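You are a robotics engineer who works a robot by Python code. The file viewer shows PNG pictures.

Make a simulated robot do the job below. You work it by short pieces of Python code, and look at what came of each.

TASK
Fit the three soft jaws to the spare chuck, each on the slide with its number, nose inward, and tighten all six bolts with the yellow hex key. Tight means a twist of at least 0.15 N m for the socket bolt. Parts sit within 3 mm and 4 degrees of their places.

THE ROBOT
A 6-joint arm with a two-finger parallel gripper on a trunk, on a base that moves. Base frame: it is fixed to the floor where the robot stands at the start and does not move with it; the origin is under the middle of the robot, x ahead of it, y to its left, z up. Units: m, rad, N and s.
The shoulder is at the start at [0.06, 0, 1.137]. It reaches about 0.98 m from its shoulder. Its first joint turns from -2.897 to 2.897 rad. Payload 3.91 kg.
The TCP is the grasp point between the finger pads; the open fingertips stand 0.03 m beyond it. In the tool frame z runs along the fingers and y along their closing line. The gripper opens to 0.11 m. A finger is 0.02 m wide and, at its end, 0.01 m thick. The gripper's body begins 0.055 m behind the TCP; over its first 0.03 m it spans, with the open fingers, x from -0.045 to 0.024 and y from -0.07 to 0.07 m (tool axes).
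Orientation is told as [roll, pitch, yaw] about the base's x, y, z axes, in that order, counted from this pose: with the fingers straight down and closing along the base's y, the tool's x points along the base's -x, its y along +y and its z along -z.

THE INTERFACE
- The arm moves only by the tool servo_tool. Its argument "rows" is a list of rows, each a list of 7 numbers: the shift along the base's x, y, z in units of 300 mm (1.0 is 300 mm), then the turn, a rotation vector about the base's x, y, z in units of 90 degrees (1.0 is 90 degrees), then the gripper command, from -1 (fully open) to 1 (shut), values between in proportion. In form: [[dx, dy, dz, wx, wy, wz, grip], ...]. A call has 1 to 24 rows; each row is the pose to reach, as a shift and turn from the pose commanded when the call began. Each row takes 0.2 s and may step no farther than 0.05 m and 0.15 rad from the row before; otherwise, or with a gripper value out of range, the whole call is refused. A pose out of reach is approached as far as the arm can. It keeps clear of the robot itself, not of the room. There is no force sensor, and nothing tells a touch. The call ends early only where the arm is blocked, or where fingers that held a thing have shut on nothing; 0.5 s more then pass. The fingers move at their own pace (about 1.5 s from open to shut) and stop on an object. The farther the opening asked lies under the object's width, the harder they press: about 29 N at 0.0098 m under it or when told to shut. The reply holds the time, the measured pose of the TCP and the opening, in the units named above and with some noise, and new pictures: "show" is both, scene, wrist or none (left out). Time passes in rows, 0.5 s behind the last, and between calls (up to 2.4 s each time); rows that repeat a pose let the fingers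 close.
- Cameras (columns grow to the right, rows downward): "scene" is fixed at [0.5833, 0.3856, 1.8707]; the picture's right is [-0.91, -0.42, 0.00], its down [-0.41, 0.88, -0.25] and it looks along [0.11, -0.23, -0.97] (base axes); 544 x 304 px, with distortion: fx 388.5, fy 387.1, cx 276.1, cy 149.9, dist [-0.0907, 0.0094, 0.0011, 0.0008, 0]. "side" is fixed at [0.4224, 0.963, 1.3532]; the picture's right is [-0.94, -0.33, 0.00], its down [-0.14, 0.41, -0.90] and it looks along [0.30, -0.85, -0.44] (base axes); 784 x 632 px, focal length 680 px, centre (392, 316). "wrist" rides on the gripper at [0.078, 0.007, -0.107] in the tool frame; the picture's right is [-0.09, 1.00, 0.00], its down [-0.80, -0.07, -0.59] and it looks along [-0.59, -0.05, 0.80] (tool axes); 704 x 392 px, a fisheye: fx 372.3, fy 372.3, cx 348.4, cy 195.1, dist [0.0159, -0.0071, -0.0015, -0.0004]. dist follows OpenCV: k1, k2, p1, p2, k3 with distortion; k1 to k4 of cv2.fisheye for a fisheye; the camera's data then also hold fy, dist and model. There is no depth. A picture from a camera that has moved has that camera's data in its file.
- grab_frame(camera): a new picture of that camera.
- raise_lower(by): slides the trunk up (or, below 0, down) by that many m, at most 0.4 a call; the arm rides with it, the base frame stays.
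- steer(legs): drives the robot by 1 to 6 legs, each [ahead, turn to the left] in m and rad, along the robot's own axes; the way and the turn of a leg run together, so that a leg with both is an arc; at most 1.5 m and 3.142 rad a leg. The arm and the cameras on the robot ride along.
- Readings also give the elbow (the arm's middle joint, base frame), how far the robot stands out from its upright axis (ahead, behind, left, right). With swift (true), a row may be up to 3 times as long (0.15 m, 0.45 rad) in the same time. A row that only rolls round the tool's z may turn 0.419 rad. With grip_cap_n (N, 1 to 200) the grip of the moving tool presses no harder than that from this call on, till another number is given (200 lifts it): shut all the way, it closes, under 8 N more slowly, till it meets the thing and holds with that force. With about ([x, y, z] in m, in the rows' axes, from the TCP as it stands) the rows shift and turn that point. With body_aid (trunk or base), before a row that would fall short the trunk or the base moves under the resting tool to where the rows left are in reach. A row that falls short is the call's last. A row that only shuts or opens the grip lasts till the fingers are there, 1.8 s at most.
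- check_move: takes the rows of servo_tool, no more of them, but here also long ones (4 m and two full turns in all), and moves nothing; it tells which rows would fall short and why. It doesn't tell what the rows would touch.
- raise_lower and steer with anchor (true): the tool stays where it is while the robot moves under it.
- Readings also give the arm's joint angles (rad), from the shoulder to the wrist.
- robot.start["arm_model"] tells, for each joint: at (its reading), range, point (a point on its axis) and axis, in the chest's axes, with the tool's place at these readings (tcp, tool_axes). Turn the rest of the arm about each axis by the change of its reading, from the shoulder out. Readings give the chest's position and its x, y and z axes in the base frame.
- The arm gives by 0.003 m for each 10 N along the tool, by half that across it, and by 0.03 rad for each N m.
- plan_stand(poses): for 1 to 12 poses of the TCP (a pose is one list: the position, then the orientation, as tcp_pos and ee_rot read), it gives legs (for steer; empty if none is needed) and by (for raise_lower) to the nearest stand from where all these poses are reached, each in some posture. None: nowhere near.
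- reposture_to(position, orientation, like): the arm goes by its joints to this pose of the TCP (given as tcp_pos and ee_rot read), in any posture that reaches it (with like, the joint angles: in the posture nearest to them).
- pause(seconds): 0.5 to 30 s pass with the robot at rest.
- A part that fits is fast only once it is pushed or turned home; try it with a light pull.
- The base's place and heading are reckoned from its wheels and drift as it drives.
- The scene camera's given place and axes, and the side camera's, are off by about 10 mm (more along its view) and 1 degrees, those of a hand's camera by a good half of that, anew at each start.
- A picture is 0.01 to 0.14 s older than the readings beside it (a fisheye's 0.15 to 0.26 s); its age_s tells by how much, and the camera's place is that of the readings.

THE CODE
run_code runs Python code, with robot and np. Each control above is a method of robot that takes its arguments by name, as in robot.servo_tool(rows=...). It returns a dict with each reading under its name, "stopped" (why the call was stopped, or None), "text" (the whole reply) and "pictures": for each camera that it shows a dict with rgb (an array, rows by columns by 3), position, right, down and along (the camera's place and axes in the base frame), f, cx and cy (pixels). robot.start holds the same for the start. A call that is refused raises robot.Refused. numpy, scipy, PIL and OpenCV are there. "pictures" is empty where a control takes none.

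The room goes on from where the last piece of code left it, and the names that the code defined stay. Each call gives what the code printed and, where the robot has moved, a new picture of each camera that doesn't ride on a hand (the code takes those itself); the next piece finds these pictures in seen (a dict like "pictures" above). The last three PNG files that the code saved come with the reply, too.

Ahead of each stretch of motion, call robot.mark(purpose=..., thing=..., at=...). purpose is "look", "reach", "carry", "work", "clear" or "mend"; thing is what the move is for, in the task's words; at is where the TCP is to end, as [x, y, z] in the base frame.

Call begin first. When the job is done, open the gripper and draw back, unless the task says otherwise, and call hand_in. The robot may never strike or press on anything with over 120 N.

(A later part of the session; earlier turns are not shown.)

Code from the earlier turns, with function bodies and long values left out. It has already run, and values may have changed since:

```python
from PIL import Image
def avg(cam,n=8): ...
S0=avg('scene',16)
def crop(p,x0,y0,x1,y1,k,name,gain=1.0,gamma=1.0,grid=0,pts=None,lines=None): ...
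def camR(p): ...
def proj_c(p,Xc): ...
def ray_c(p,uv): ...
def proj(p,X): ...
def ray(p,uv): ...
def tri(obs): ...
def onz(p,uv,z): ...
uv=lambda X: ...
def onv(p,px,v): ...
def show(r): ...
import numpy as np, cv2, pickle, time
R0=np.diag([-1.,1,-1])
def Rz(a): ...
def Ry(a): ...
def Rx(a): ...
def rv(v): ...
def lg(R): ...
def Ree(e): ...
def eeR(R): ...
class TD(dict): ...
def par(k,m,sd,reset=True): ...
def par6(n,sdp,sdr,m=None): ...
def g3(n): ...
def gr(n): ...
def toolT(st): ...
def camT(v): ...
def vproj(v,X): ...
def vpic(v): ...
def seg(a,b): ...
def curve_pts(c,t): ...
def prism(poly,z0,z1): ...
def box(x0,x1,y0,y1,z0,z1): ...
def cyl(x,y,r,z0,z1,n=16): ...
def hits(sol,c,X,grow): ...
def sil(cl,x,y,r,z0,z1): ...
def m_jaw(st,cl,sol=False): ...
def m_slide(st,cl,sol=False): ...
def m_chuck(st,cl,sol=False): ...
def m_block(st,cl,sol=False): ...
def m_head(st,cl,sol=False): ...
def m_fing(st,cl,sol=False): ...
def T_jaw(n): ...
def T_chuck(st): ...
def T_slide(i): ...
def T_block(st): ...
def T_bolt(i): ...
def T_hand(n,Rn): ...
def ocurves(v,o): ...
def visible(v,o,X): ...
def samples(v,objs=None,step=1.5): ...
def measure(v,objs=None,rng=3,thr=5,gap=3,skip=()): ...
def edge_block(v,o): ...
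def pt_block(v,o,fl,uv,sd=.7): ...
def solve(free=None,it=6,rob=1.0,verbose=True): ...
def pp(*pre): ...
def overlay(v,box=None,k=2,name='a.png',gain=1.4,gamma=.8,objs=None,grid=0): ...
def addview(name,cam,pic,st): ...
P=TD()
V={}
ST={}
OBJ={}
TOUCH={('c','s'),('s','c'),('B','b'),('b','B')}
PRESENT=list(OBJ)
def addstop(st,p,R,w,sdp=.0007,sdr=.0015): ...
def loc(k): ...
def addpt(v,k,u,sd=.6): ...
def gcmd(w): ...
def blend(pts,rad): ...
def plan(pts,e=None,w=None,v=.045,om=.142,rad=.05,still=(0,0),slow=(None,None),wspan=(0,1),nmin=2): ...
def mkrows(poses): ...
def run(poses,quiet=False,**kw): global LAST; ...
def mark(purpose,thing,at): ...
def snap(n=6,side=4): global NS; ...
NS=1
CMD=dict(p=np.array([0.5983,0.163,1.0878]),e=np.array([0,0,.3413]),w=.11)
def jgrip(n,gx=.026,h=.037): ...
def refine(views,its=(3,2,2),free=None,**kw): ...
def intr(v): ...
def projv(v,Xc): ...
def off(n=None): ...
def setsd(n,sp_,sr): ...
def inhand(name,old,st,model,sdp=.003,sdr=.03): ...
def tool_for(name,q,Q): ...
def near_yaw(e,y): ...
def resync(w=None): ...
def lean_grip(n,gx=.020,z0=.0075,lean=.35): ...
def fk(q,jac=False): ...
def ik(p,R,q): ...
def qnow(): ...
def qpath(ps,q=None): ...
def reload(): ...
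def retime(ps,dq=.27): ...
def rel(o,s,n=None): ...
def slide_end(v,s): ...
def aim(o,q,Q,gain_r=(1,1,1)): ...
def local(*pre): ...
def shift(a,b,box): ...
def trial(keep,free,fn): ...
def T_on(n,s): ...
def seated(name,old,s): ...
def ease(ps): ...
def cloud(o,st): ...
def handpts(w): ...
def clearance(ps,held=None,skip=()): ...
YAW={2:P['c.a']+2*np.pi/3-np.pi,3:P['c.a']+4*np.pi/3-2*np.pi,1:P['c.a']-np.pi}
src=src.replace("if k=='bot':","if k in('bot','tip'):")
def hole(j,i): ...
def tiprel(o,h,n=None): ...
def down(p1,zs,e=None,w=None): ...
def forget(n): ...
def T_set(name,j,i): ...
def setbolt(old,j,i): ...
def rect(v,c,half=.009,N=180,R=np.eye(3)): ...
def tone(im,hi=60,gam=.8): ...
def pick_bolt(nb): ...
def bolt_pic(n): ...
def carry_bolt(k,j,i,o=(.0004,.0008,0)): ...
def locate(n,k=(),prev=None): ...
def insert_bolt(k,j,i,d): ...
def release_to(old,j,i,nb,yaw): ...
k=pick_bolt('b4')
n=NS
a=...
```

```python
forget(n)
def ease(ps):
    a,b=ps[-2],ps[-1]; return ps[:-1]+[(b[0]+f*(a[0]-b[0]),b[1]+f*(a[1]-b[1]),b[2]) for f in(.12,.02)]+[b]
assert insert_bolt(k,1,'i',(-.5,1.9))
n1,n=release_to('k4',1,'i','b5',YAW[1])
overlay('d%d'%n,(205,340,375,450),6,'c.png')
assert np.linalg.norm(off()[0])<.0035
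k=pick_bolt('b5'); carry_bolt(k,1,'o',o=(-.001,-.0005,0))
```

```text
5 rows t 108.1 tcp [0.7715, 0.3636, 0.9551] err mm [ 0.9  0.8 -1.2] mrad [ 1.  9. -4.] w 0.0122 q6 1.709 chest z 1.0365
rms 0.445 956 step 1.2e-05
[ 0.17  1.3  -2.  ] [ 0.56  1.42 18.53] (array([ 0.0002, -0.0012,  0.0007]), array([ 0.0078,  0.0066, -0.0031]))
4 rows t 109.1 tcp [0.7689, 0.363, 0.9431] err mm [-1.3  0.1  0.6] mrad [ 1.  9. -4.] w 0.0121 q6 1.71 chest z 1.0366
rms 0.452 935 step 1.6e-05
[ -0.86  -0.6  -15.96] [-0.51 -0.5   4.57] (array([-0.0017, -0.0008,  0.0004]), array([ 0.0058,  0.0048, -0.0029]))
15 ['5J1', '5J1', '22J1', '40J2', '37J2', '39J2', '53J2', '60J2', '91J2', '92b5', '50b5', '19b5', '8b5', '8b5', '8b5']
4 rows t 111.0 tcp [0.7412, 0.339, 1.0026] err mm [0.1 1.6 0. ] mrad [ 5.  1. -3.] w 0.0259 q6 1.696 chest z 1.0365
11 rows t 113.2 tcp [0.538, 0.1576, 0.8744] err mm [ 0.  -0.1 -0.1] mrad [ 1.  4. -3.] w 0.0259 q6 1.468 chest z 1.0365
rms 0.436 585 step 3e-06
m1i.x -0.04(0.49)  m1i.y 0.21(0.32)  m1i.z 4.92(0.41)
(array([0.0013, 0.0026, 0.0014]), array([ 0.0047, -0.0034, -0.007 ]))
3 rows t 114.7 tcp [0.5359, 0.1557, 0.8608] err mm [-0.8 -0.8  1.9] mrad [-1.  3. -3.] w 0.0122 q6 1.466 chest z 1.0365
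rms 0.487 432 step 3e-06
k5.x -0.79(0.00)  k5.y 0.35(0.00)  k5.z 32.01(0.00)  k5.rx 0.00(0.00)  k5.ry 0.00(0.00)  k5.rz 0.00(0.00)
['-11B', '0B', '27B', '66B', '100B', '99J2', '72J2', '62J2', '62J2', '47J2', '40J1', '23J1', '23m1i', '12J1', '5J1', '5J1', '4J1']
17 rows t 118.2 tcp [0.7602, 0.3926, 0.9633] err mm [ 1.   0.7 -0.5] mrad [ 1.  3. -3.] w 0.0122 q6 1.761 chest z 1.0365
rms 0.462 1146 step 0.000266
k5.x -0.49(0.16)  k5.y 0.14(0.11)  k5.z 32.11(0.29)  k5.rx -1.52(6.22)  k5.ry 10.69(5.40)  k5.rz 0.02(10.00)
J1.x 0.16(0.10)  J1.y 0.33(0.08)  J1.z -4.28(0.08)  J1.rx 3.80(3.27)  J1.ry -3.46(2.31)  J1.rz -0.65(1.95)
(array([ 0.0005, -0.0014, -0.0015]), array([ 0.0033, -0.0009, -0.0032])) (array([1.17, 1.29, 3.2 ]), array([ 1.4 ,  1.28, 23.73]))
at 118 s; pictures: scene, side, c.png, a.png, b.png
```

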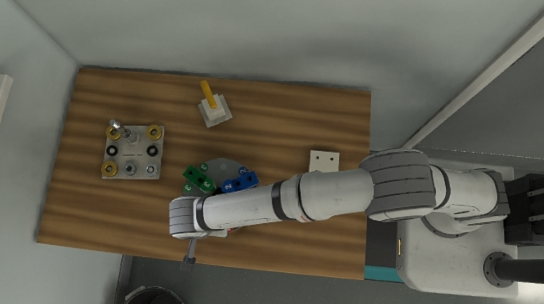

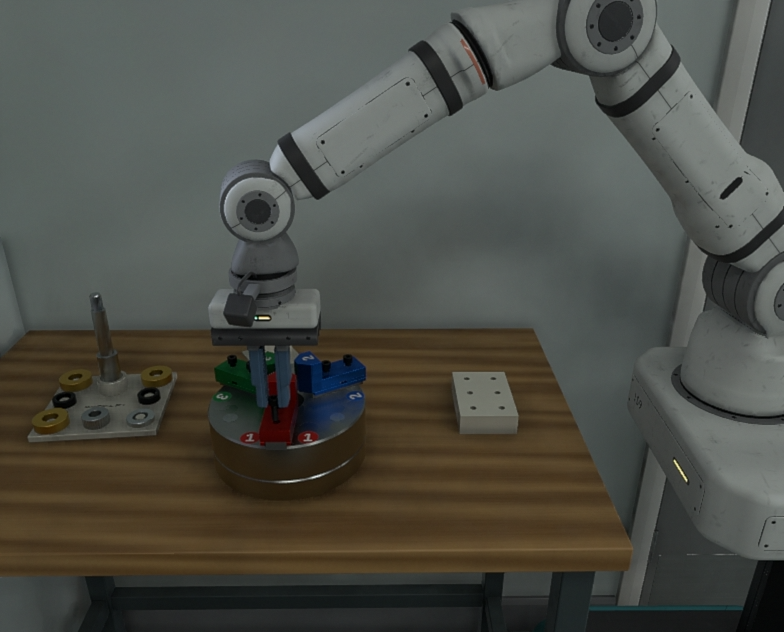

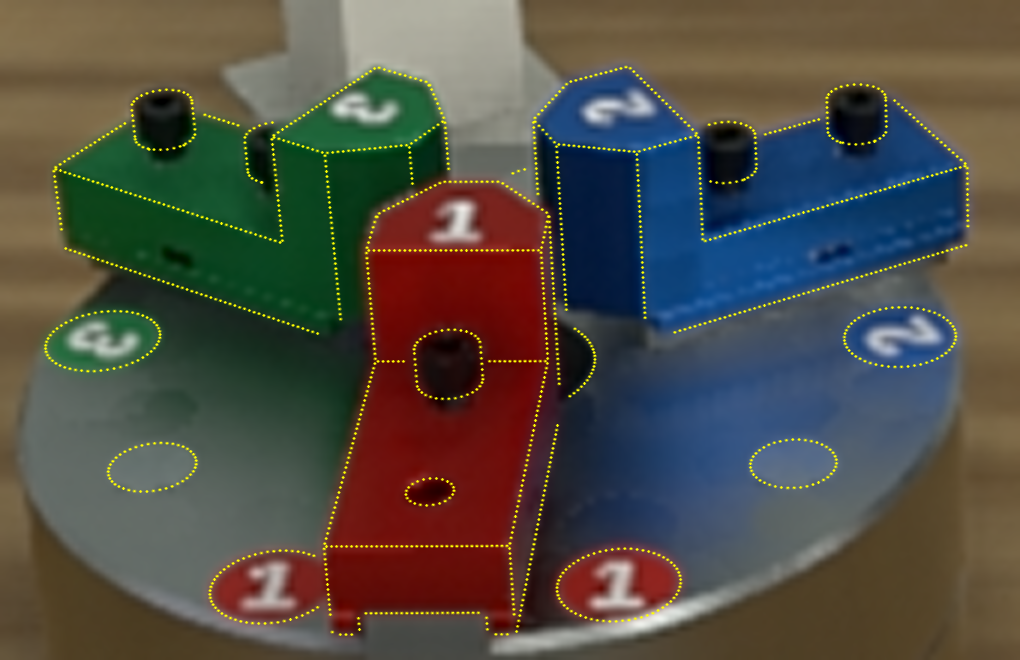

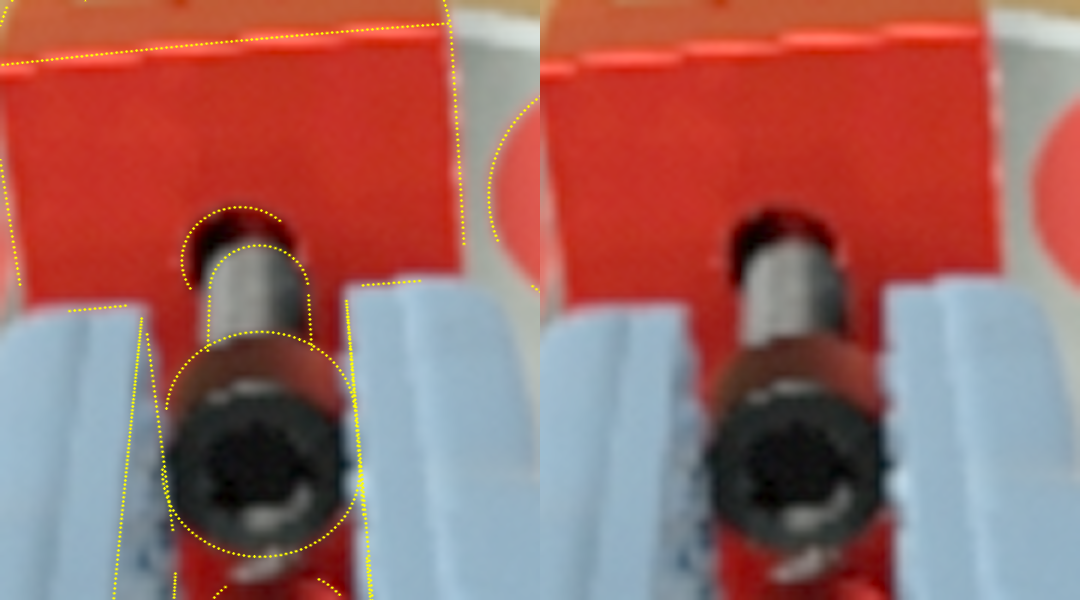

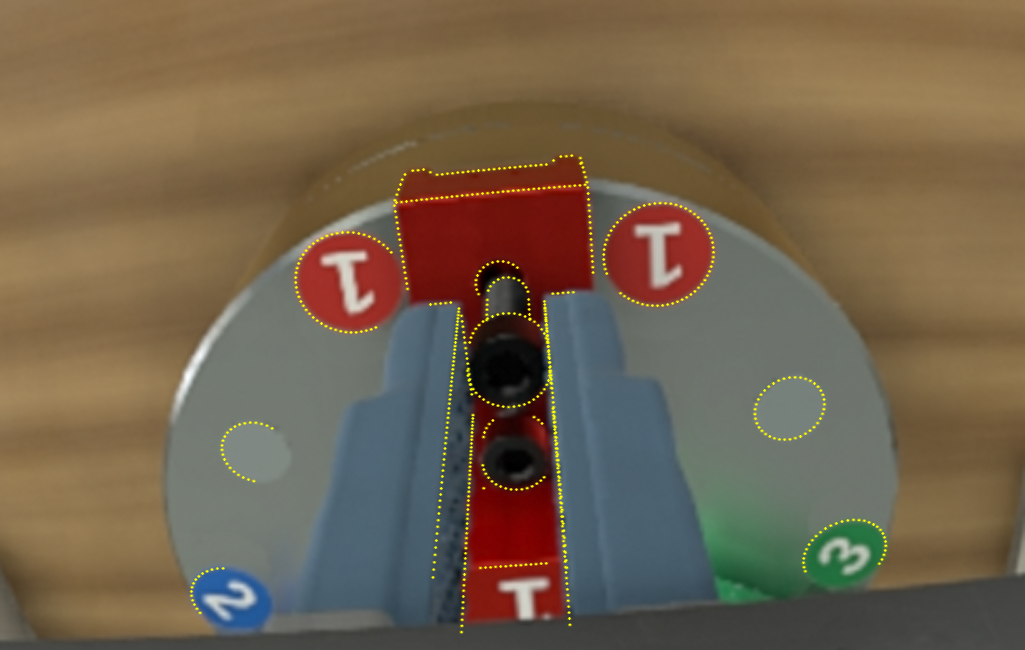

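```python
assert insert_bolt(k,1,'o',(-.6,-.8))
Sv,Dv=vpic('s0'),vpic('d0')
crop(S0,190,70,240,130,12,'b.png',1.3,.8,10)
a=tri([(Sv,(213,106.3)),(Dv,(278.3,295.8))]); print(a)
print(onz(Dv,[(259.5,277.7)],a[0][2]),onz(Sv,[(203.3,82.5)],a[0][2]))
top=[tri([(Sv,s_),(Dv,d_)]) for s_,d_ in(((209.7,117),(261,336.7)),((224.3,111),(290.5,330.5)),((200.5,100),(250.8,325.8)))]; print(top)
zt=np.mean([t[0][2] for t in top]); print(onz(Dv,[(270.2,328.3)],zt))
print(tri([(Dv,(270.2,328.3)),(vpic('w4'),(42,89.5))]))
```

```text
5 rows t 119.3 tcp [0.7584, 0.3943, 0.9565] err mm [ 0.2  2.1 -0.6] mrad [ 1.  3. -3.] w 0.0122 q6 1.763 chest z 1.0365
rms 0.464 613 step 4e-06
[-0.67  0.69 -1.97] [-0.46  0.64 18.56] (array([ 0.0002, -0.0001,  0.0001]), array([ 0.003 , -0.0029, -0.0028]))
NOT IN
Traceback (most recent call last):
  File "code55", line 2, in <module>
    assert insert_bolt(k,1,'o',(-.6,-.8))
           ~~~~~~~~~~~^^^^^^^^^^^^^^^^^^^
AssertionError
at 119 s; pictures: scene, side, a.png
```

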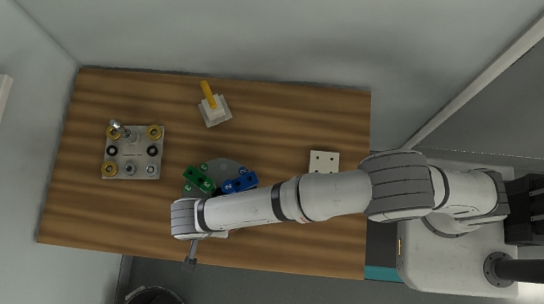

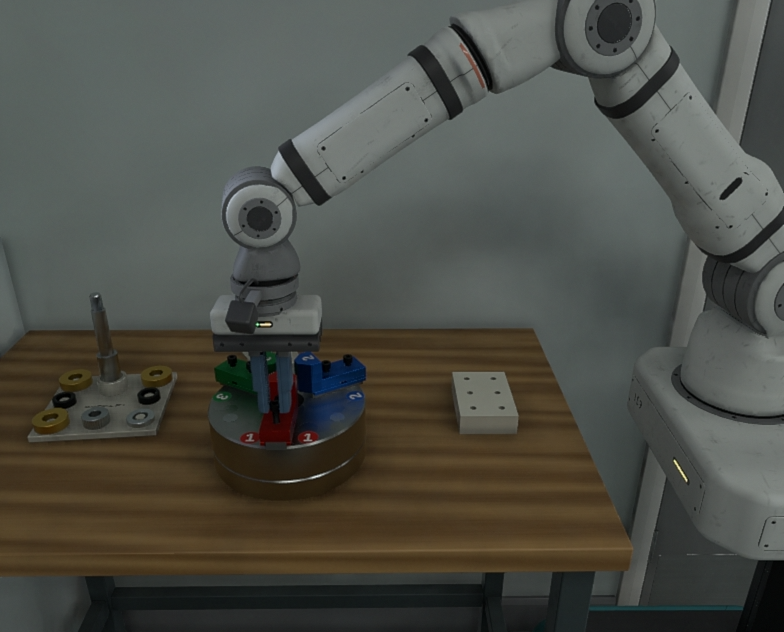

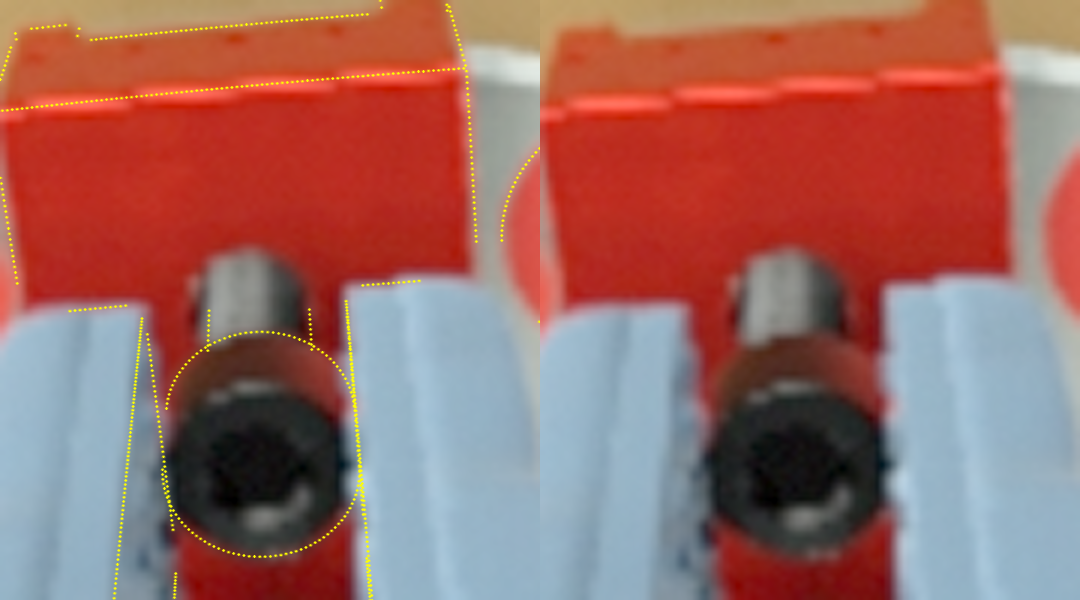

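```python
Y=Rz(CMD['e'][2]); p1=CMD['p']+Y@[.0003,-.0002,-.0132]
run(down(p1,(.008,.003,.0003,0))); n=snap(6); locate(n,[k],n-1); print(tiprel(k,hole(1,'o')),off()); forget(n); bolt_pic(n)
Sv,Dv=vpic('s0'),vpic('d0')
crop(S0,190,70,240,130,12,'b.png',1.3,.8,10)
a=tri([(Sv,(213,106.3)),(Dv,(278.3,295.8))]); print(a)
print(onz(Dv,[(259.5,277.7)],a[0][2]),onz(Sv,[(203.3,82.5)],a[0][2]))
top=[tri([(Sv,s_),(Dv,d_)]) for s_,d_ in(((209.7,117),(261,336.7)),((224.3,111),(290.5,330.5)),((200.5,100),(250.8,325.8)))]; print(top)
zt=np.mean([t[0][2] for t in top]); print(onz(Dv,[(270.2,328.3)],zt))
print(tri([(Dv,(270.2,328.3)),(vpic('w4'),(42,89.5))]))
```

```text
4 rows t 120.2 tcp [0.758, 0.3931, 0.943] err mm [-0.1  1.3 -0.9] mrad [-1.  2. -3.] w 0.0122 q6 1.763 chest z 1.0365
rms 0.494 550 step 3e-06
(array([ -0.46,  -0.25, -14.69]), array([-0.34, -0.32,  5.85])) (array([-0.0006, -0.0001,  0.0005]), array([-0.0009, -0.0049, -0.0034]))
(array([0.9008, 0.113 , 0.927 ]), [array([0.4, 0. ]), array([-0.7, -0.1])])
[[0.9631 0.0576 0.927 ]] [[0.9578 0.064  0.927 ]]
[(array([0.9222, 0.1281, 0.859 ]), [array([-1.6, -0.1]), array([2.9, 0.3])]), (array([0.8909, 0.0939, 0.8594]), [array([-0.7, -0.1]), array([1.2, 0.1])]), (array([0.9676, 0.0908, 0.8539]), [array([0.1, 0. ]), array([-0.1, -0. ])])]
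[[0.9293 0.0946 0.8574]]
(array([0.9333, 0.0881, 0.8539]), [array([-0.1, -0.1]), array([ 0.2, -0.2])])
at 120 s; pictures: scene, side, a.png, b.png
```

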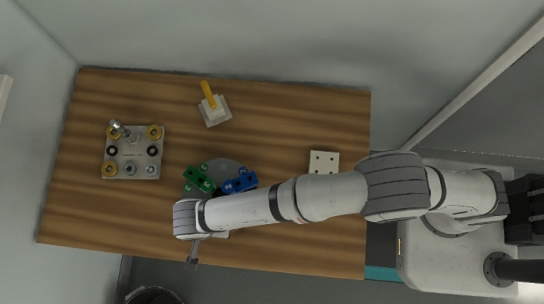

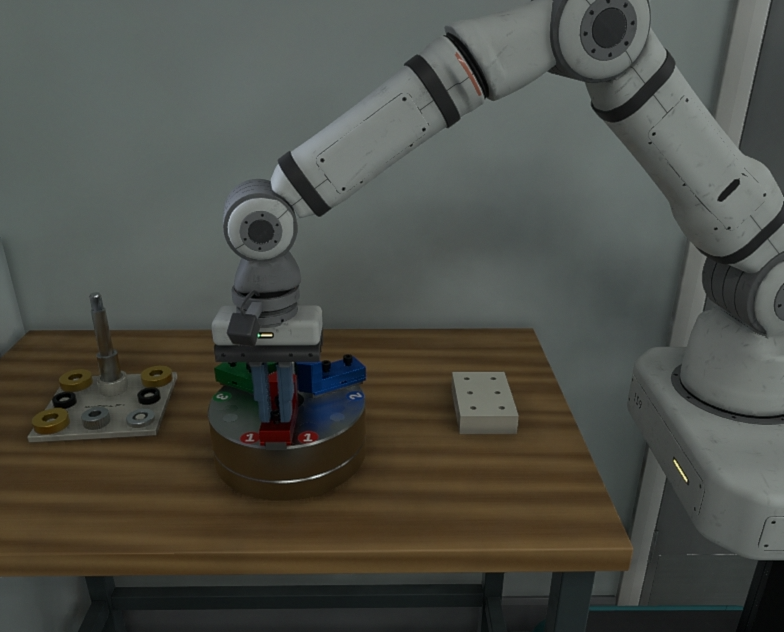

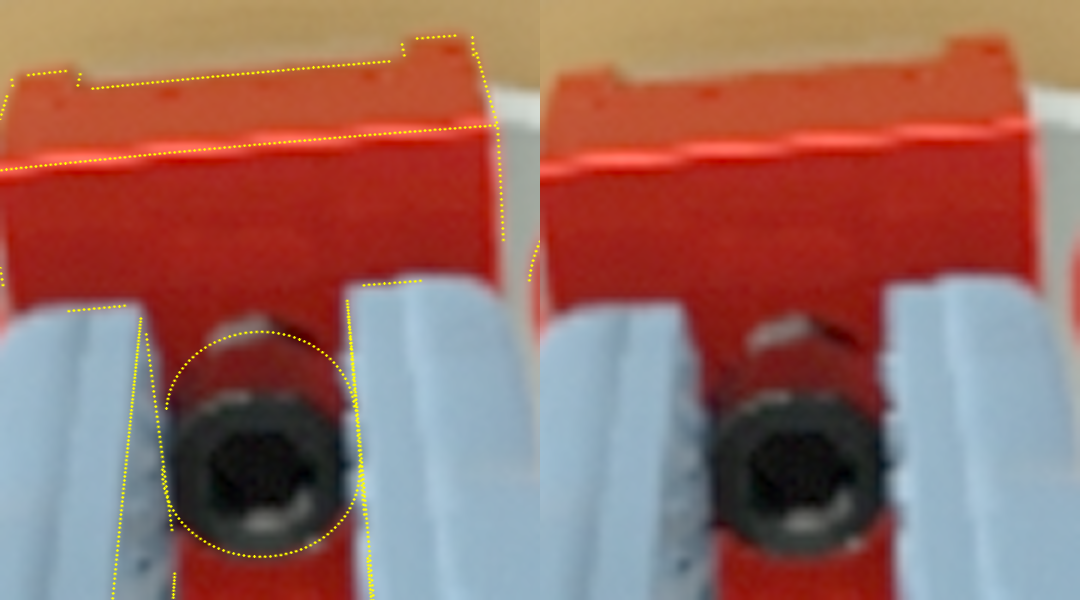

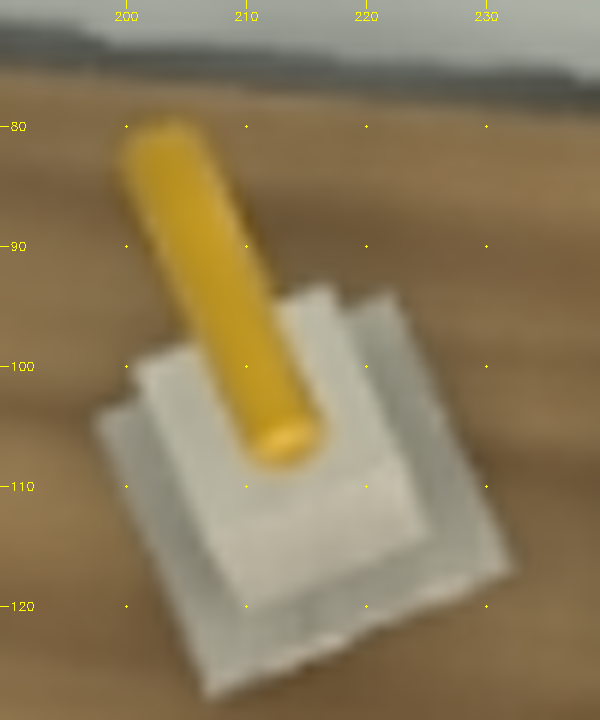

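```python
src+=r'''
def m_key(st,cl,sol=False):
    hl,r,rs,L=P['yl'],P['yr'],P['ys'],P['yL']
    if sol:
        a=np.arange(12)*np.pi/6; N=np.vstack([np.c_[0*a,np.cos(a),np.sin(a)],[[1,0,0],[-1,0,0]]])
        return [(N,np.r_[np.full(12,r*.97),hl,hl]),cyl(0,0,rs,-L,0)]
    C={}
    C['s0'],C['s1']=sil(cl,0,0,rs,-L+.002,-.06); C['s2'],C['s3']=sil(cl,0,0,rs,-.06,-r-.001)
    for i,c in enumerate(sil(cl[[1,2,0]],0,0,r,-hl+.005,hl-.005)): C['h%d'%i]=('l',np.array(c[1])[[2,0,1]],np.array(c[2])[[2,0,1]])
    d=cl[:2]/np.linalg.norm(cl[:2])*rs*.8; t=np.array([-d[1],d[0]])*.5; C['end']=('l',(*(d+t),-L),(*(d-t),-L))
    return C
def m_hold(st,cl,sol=False):
    a=P['Ha']
    if sol: return [box(-a,a,-a,a,-.05,0)]
    q=[(-a,-a,0),(a,-a,0),(a,a,0),(-a,a,0)]; b,z=P['Hb'],P['Hz']; u=[(-b,-b,-z),(b,-b,-z),(b,b,-z),(-b,b,-z)]
    C={'e%d'%i:('l',q[i],q[(i+1)%4]) for i in range(4)}
    C.update({'v%d'%i:('l',q[i],(*q[i][:2],-.045)) for i in range(4)})
    for i in range(4):
        m=(np.array(u[i])+u[(i+1)%4])[:2]/2
        if m@(cl[:2]-m)<0: C['p%d'%i]=('l',u[i],u[(i+1)%4])
    return C
'''
reload()
for k_,(m,s_) in dict(yl=(.042,.002),yr=(.009,.001),ys=(.003,.0005),yL=(.115,.01),Ha=(.025,.002),Hb=(.038,.003),Hz=(.05,.003)).items(): par(k_,m,s_)
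for a,m in zip('xyza',(.9333,.0881,.854,-.72)): par('H.'+a,m,.05)
OBJ['H']=(m_hold,lambda st:(g3('H'),Rz(P['H.a'])))
par6('y',.005,.03,[.932,.086,.927,0,0,0]); OBJ['y']=(m_key,lambda st:(g3('y'),Rz(-.72)@rv(gr('y'))))
PRESENT+=['H','y']; TOUCH.update({('H','y')})
for st in('t0','t4','t2','t1'): ST[st]['objs']+=['H','y']
KF=local('H','y','yr','ys','Ha','Hb','Hz')
refine([('d1',['H','y']),('s0',['H','y']),('w4',['H','y'])],(4,3,2),free=KF,gap=2); pp('H','y'); print([round(P[k_]*1e3,2) for k_ in('yr','ys','Ha','Hb','Hz')])
overlay('d1',(225,260,325,375),7,'b.png')
ky=g3('y'); yaw=-.72+P['y.rz']; CMD['w']=.026
ps=[(CMD['p'],CMD['e'],.026)]+ease(retime(plan([np.r_[CMD['p'][:2],1.015],np.r_[ky[:2],1.03],ky+[0,0,.058]],[0,0,yaw],.045,still=(.04,.02),v=.045,slow=((.008,.012),(.003,.008)),rad=.06,wspan=(.25,.7))))
print(len(ps),clearance(ps,skip=['k5']),qpath(ps)[-1])
mark('clear','bolt',ps[3][0]); run(ps[:4]); setbolt('k5',1,'o'); n1=snap(8)
mark('reach','yellow hex key',ky-[0,0,.012]); run(ps[4:]); n=snap(8,12)
overlay('w%d'%n,(100,0,620,260),2.5,'a.png');overlay('d%d'%n,(205,340,375,450),6,'c.png');
```

```text
rms 0.259 503 step 4e-06
H.x 933.35(0.13)  H.y 87.78(0.08)  H.z 854.05(0.14)  H.a -703.35(2.28)
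y.x 929.98(0.27)  y.y 88.55(0.27)  y.z 928.59(0.33)  y.rx 14.04(2.74)  y.ry -22.94(6.85)  y.rz 12.20(7.85)
[np.float64(9.41), np.float64(3.09), np.float64(24.66), np.float64(39.59), np.float64(50.18)]
15 ['7J1', '19m1i', '35m1i', '50J1', '55J1', '57J1', '59J3', '61J3', '59y', '60y', '55y', '36y', '27y', '26y', '26y'] [ 0.3283  0.8623  1.0195 -0.      1.2599  0.7207]
4 rows t 121.9 tcp [0.7755, 0.3657, 1.0138] err mm [2.5 0.1 0.5] mrad [ 3. -3.  1.] w 0.0263 q6 1.646 chest z 1.0365
11 rows t 124.2 tcp [0.9303, 0.0874, 0.9865] err mm [ 0.3 -1.1 -0.1] mrad [-0.  6. -3.] w 0.0452 q6 0.724 chest z 1.0365
at 124 s; pictures: scene, side, b.png, a.png, c.png
```

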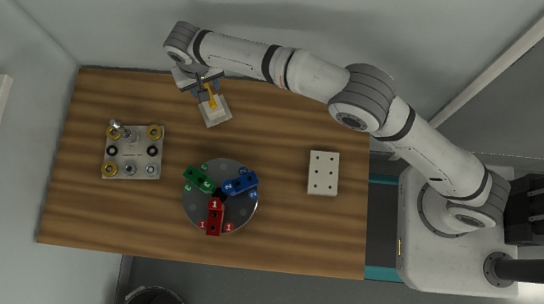

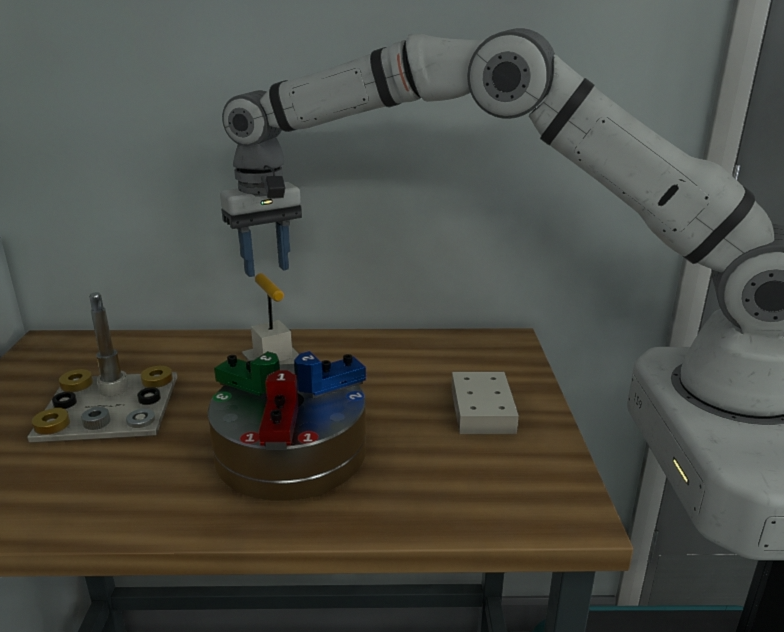

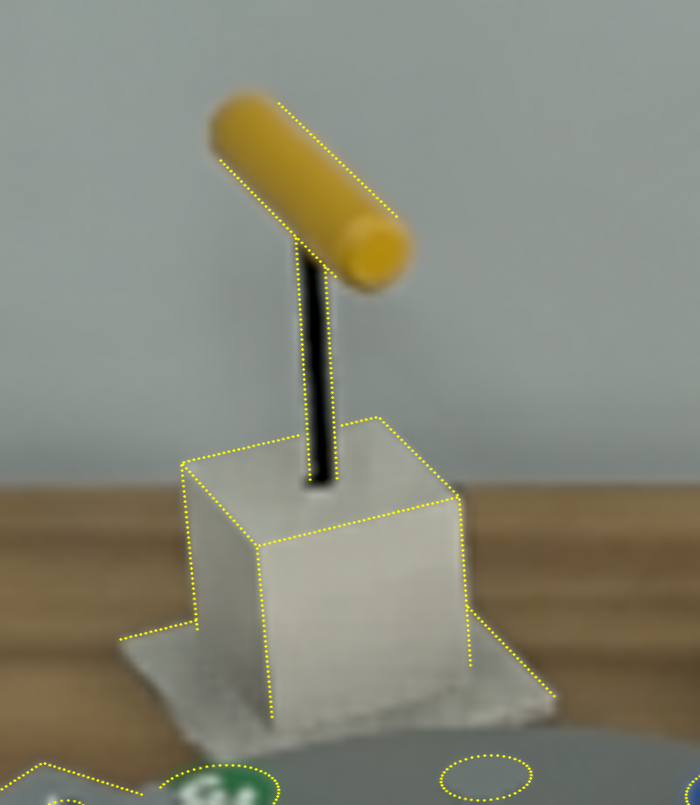

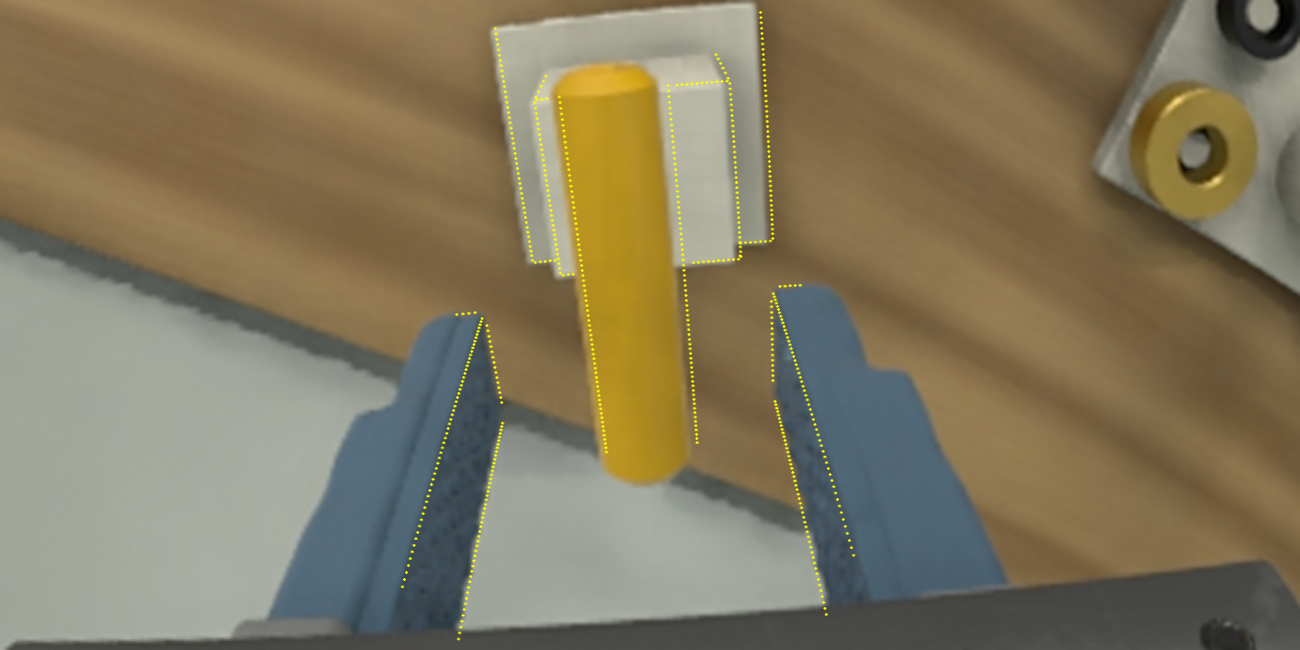

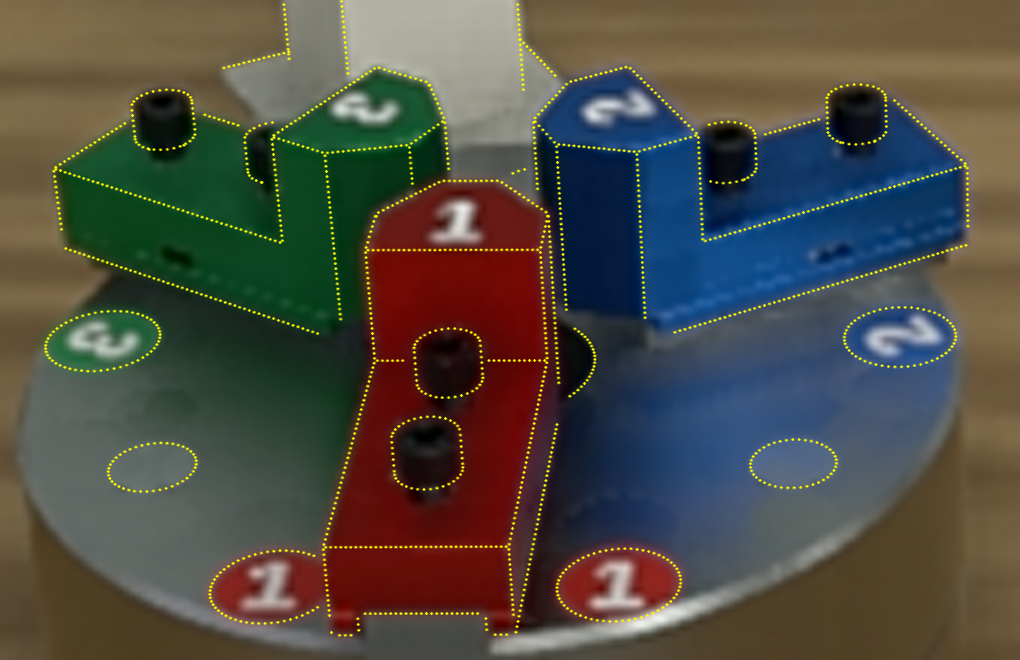

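```python
src=src.replace("""    a=2*np.pi*t; return""","""    if c[0]=='x':
        a=c[3]+(c[4]-c[3])*t; return np.c_[c[1]+0*a,c[2]*np.cos(a),c[2]*np.sin(a)]
    a=2*np.pi*t; return""")
src=src.replace("""    d=cl[:2]/np.linalg.norm(cl[:2])*rs*.8;""","""    a0=np.arctan2(cl[2],cl[1]); sg=np.sign(cl[0])
    if abs(cl[0])>hl+.01:
        C['far']=('x',-sg*hl,r,a0-1.1,a0+1.1); C['rim']=('x',sg*hl,r,a0-1.1,a0+1.1)
        if np.linalg.norm(cl)>.4 and abs(cl[0])>.8*np.linalg.norm(cl): C['near']=('x',sg*(hl+.0003),r,a0+np.pi-1.1,a0+np.pi+1.1)
    d=cl[:2]/np.linalg.norm(cl[:2])*rs*.8;""")
reload(); P['yl']=.04
KF=local('H','y','yr','yl','ys','Ha','Hb','Hz','t%d'%n)
refine([('d%d'%n,['H','y','f']),('d1',['H','y']),('s0',['H','y']),('w4',['H','y']),'w%d'%n],(5,3,2,2),free=KF,gap=2,thr=3); pp('H','y'); print([round(P[k_]*1e3,2) for k_ in('yr','yl','ys','Ha','Hb','Hz')],off())
overlay('w%d'%n,(260,0,460,220),4,'a.png');overlay('d%d'%n,(225,210,325,375),5,'b.png');overlay('w4',(0,10,140,170),5,'c.png')
p,R=OBJ['y'][1](None)
for z in(.854,.83,.81): print(z,(p+R[:,2]*(z-p[2])-g3('H'))[:2]*1e3)
```

```text
rms 0.337 1573 step 3e-06
H.x 933.42(0.10)  H.y 87.73(0.07)  H.z 853.94(0.11)  H.a -705.79(1.76)
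y.x 929.91(0.12)  y.y 88.57(0.13)  y.z 928.38(0.17)  y.rx 14.33(1.73)  y.ry -22.62(3.61)  y.rz 11.65(2.23)
[np.float64(9.35), np.float64(38.82), np.float64(3.07), np.float64(24.6), np.float64(39.48), np.float64(50.05)] (array([-0.0002,  0.0018,  0.0006]), array([-0.0022,  0.0007, -0.0044]))
0.854 [-1.5404  0.5433]
0.83 [-0.9049  0.4477]
0.81 [-0.3753  0.368 ]
at 124 s; pictures: a.png, b.png, c.png
```

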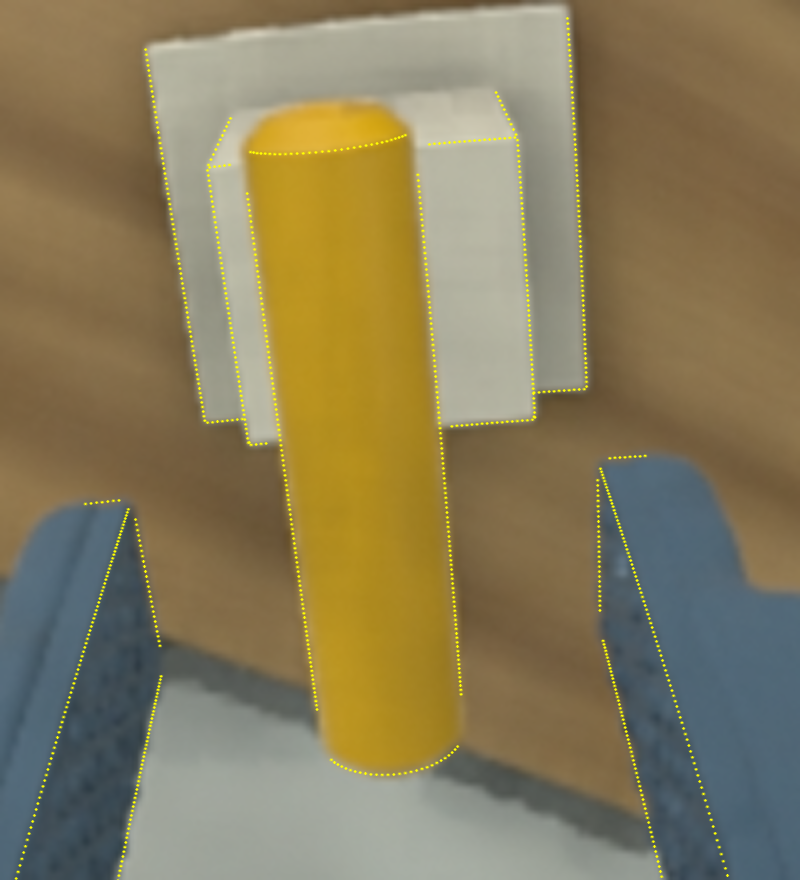

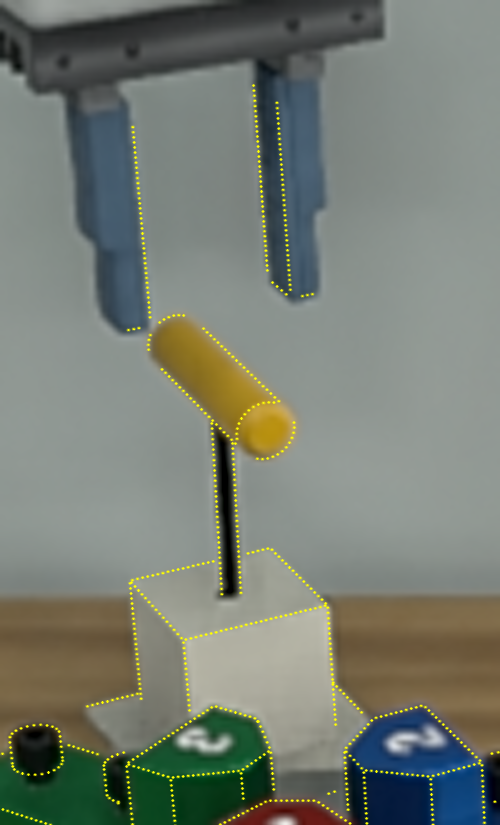

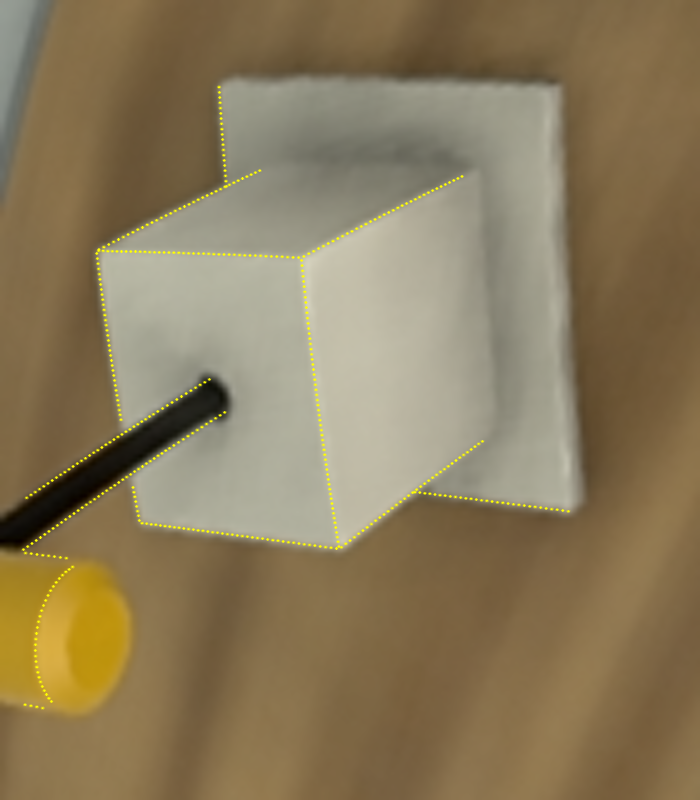

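```python
p,R=OBJ['y'][1](None); o=off()
g=p-R[:,2]*.012-o[0]; e=eeR(rv(-o[1]*[1,1,1]-[0,.002,0])@R@R0); print(g,e)
ps=plan([g],e,v=.025,slow=(None,(.004,.006))); ps+=[(ps[-1][0],ps[-1][1],0.0)]
run(ps); n=snap(8,12); inhand('ya','y','t%d'%n,m_key,.001,.01)
par6('ya',.001,.012,[0,0,-.012,0,0,0]); OBJ['ya']=(m_key,T_hand('ya',R0))
refine([('d%d'%n,['ya','f']),'w%d'%n],(5,3,2,2),free=local('ya','t%d'%n),gap=2,thr=3); pp('ya'); print(off())
KEYHOME=dict(CMD); KEYHOME_N=n
overlay('w%d'%n,(200,0,520,260),3,'a.png');overlay('d%d'%n,(225,230,325,375),6,'b.png');
```

```text
[0.9304 0.0868 0.9158] [ 0.0176 -0.0233 -0.7042]
6 rows t 126.5 tcp [0.931, 0.088, 0.9165] err mm [0.6 1.2 0.7] mrad [-2.  5.  1.] w 0.0177 q6 0.719 chest z 1.0365
rms 0.373 559 step 3e-06
ya.x -0.97(0.15)  ya.y 0.21(0.06)  ya.z -13.06(0.24)  ya.rx 0.84(4.74)  ya.ry 6.35(7.50)  ya.rz 1.62(2.04)
(array([-0.0005,  0.0026, -0.0008]), array([-0.003 ,  0.0033, -0.0013]))
at 127 s; pictures: scene, side, a.png, b.png
```

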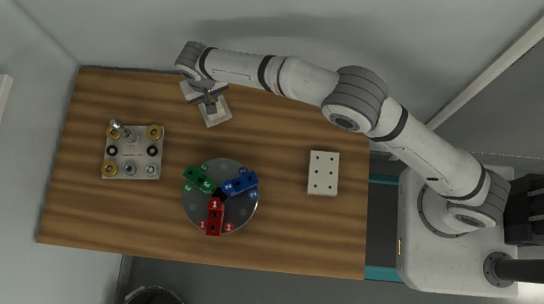

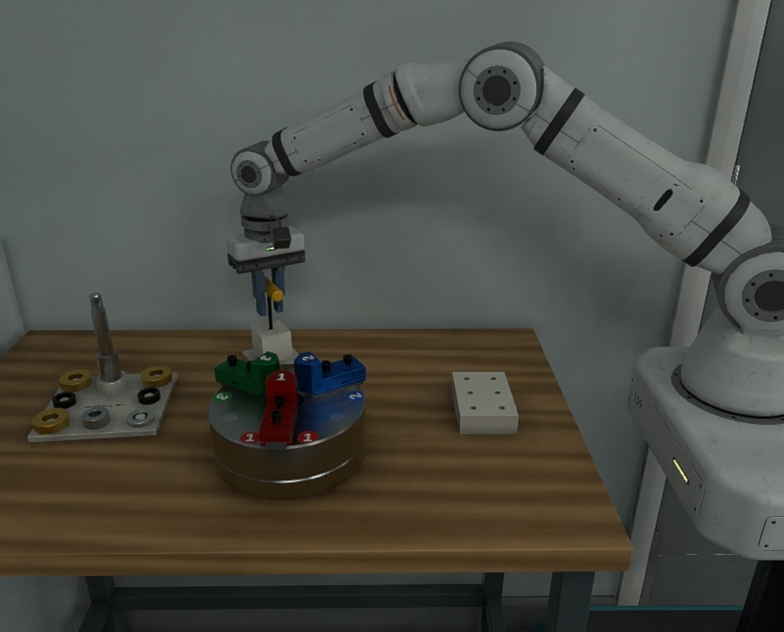

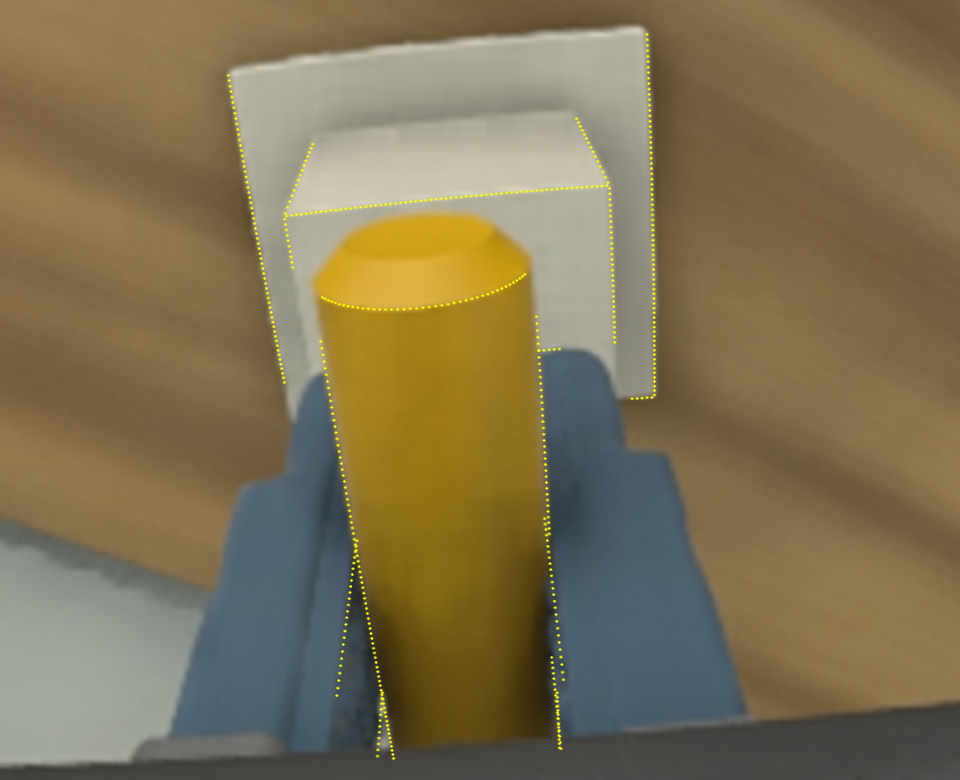

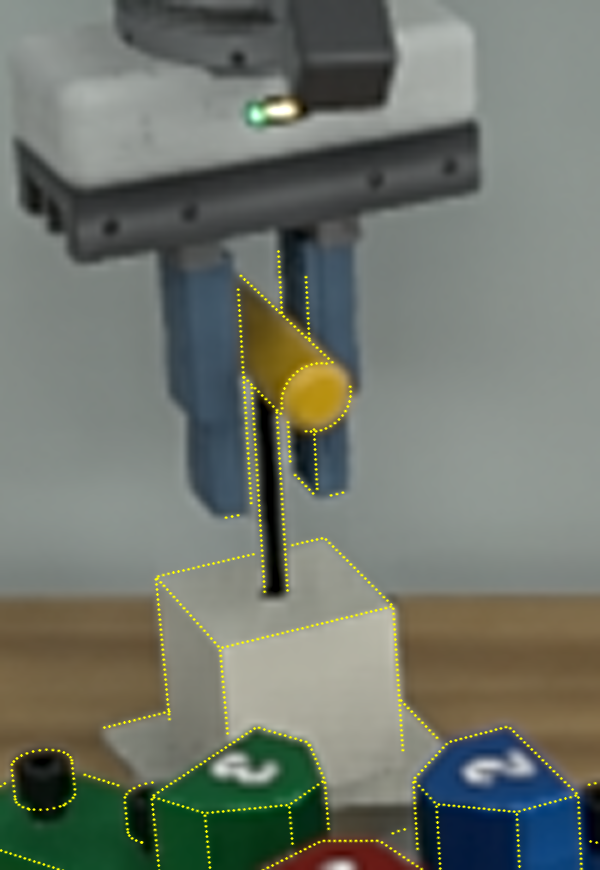

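```python
ax0=Ree(CMD['e'])[:,2]
def sock(m): p,R=OBJ[m][1](None); return p+[0,0,P['bh']]
def yaw_for(p,q6):
    q=ik(p,Ree([0,0,.34]),[0,.6,1.5,0,1,0]); return .34+q[5]-q6
s=sock('m2o'); tp=np.r_[s[:2],1.047]; y0=yaw_for(tp,-2.9); print(s,y0)
ps=ease(retime(plan([CMD['p']-ax0*.15,tp+[0,0,.012],tp],[0,0,y0],still=(.07,.0),slow=((.04,.02),None),v=.04,rad=.07,om=.146)))
print(len(ps),clearance(ps,'ya')); print([round(p[1][2],2) for p in ps])
mark('carry','yellow hex key',tp)
run(ps[:14]); n1=snap(4,12); run(ps[14:]); n=snap(8,12)
a=overlay('d%d'%n1,(250,150,390,380),4,None);b=overlay('d%d'%n,(280,150,420,380),4,None); Image.fromarray(np.hstack([a,b])).save('b.png'); overlay('w%d'%n,(100,0,620,260),2.5,'a.png');
```

```text
[0.7318 0.2423 0.9195] 3.2181759036859674
32 ['-20H', '0H', '30H', '41H', '53H', '64H', '75H', '85H', '93H', '100H', '104H', '106H', '102c', '91c', '82c', '82c', '82c', '81c', '81c', '81c', '73J2', '62J2', '51J2', '42J2', '38m2o', '38m2o', '37m2o', '36m2o', '33m2o', '26m2o', '25m2o', '25m2o']
[np.float64(-0.7), np.float64(-0.7), np.float64(-0.7), np.float64(-0.55), np.float64(-0.41), np.float64(-0.26), np.float64(-0.12), np.float64(0.03), np.float64(0.18), np.float64(0.32), np.float64(0.47), np.float64(0.61), np.float64(0.76), np.float64(0.91), np.float64(1.05), np.float64(1.2), np.float64(1.34), np.float64(1.49), np.float64(1.64), np.float64(1.78), np.float64(1.93), np.float64(2.07), np.float64(2.22), np.float64(2.36), np.float64(2.51), np.float64(2.66), np.float64(2.8), np.float64(2.95), np.float64(3.09), np.float64(3.2), np.float64(3.22), np.float64(3.22)]
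14 rows t 129.8 tcp [0.87, 0.1332, 1.0621] err mm [ 1.4  0.3 -1.6] mrad [-6.  3. -3.] w 0.0177 q6 -0.827 chest z 1.0365
18 rows t 133.4 tcp [0.7322, 0.2422, 1.0469] err mm [ 0.4 -0.1 -0.1] mrad [ 2.  2. -2.] w 0.0177 q6 -2.904 chest z 1.0365
at 133 s; pictures: scene, side, b.png, a.png
```

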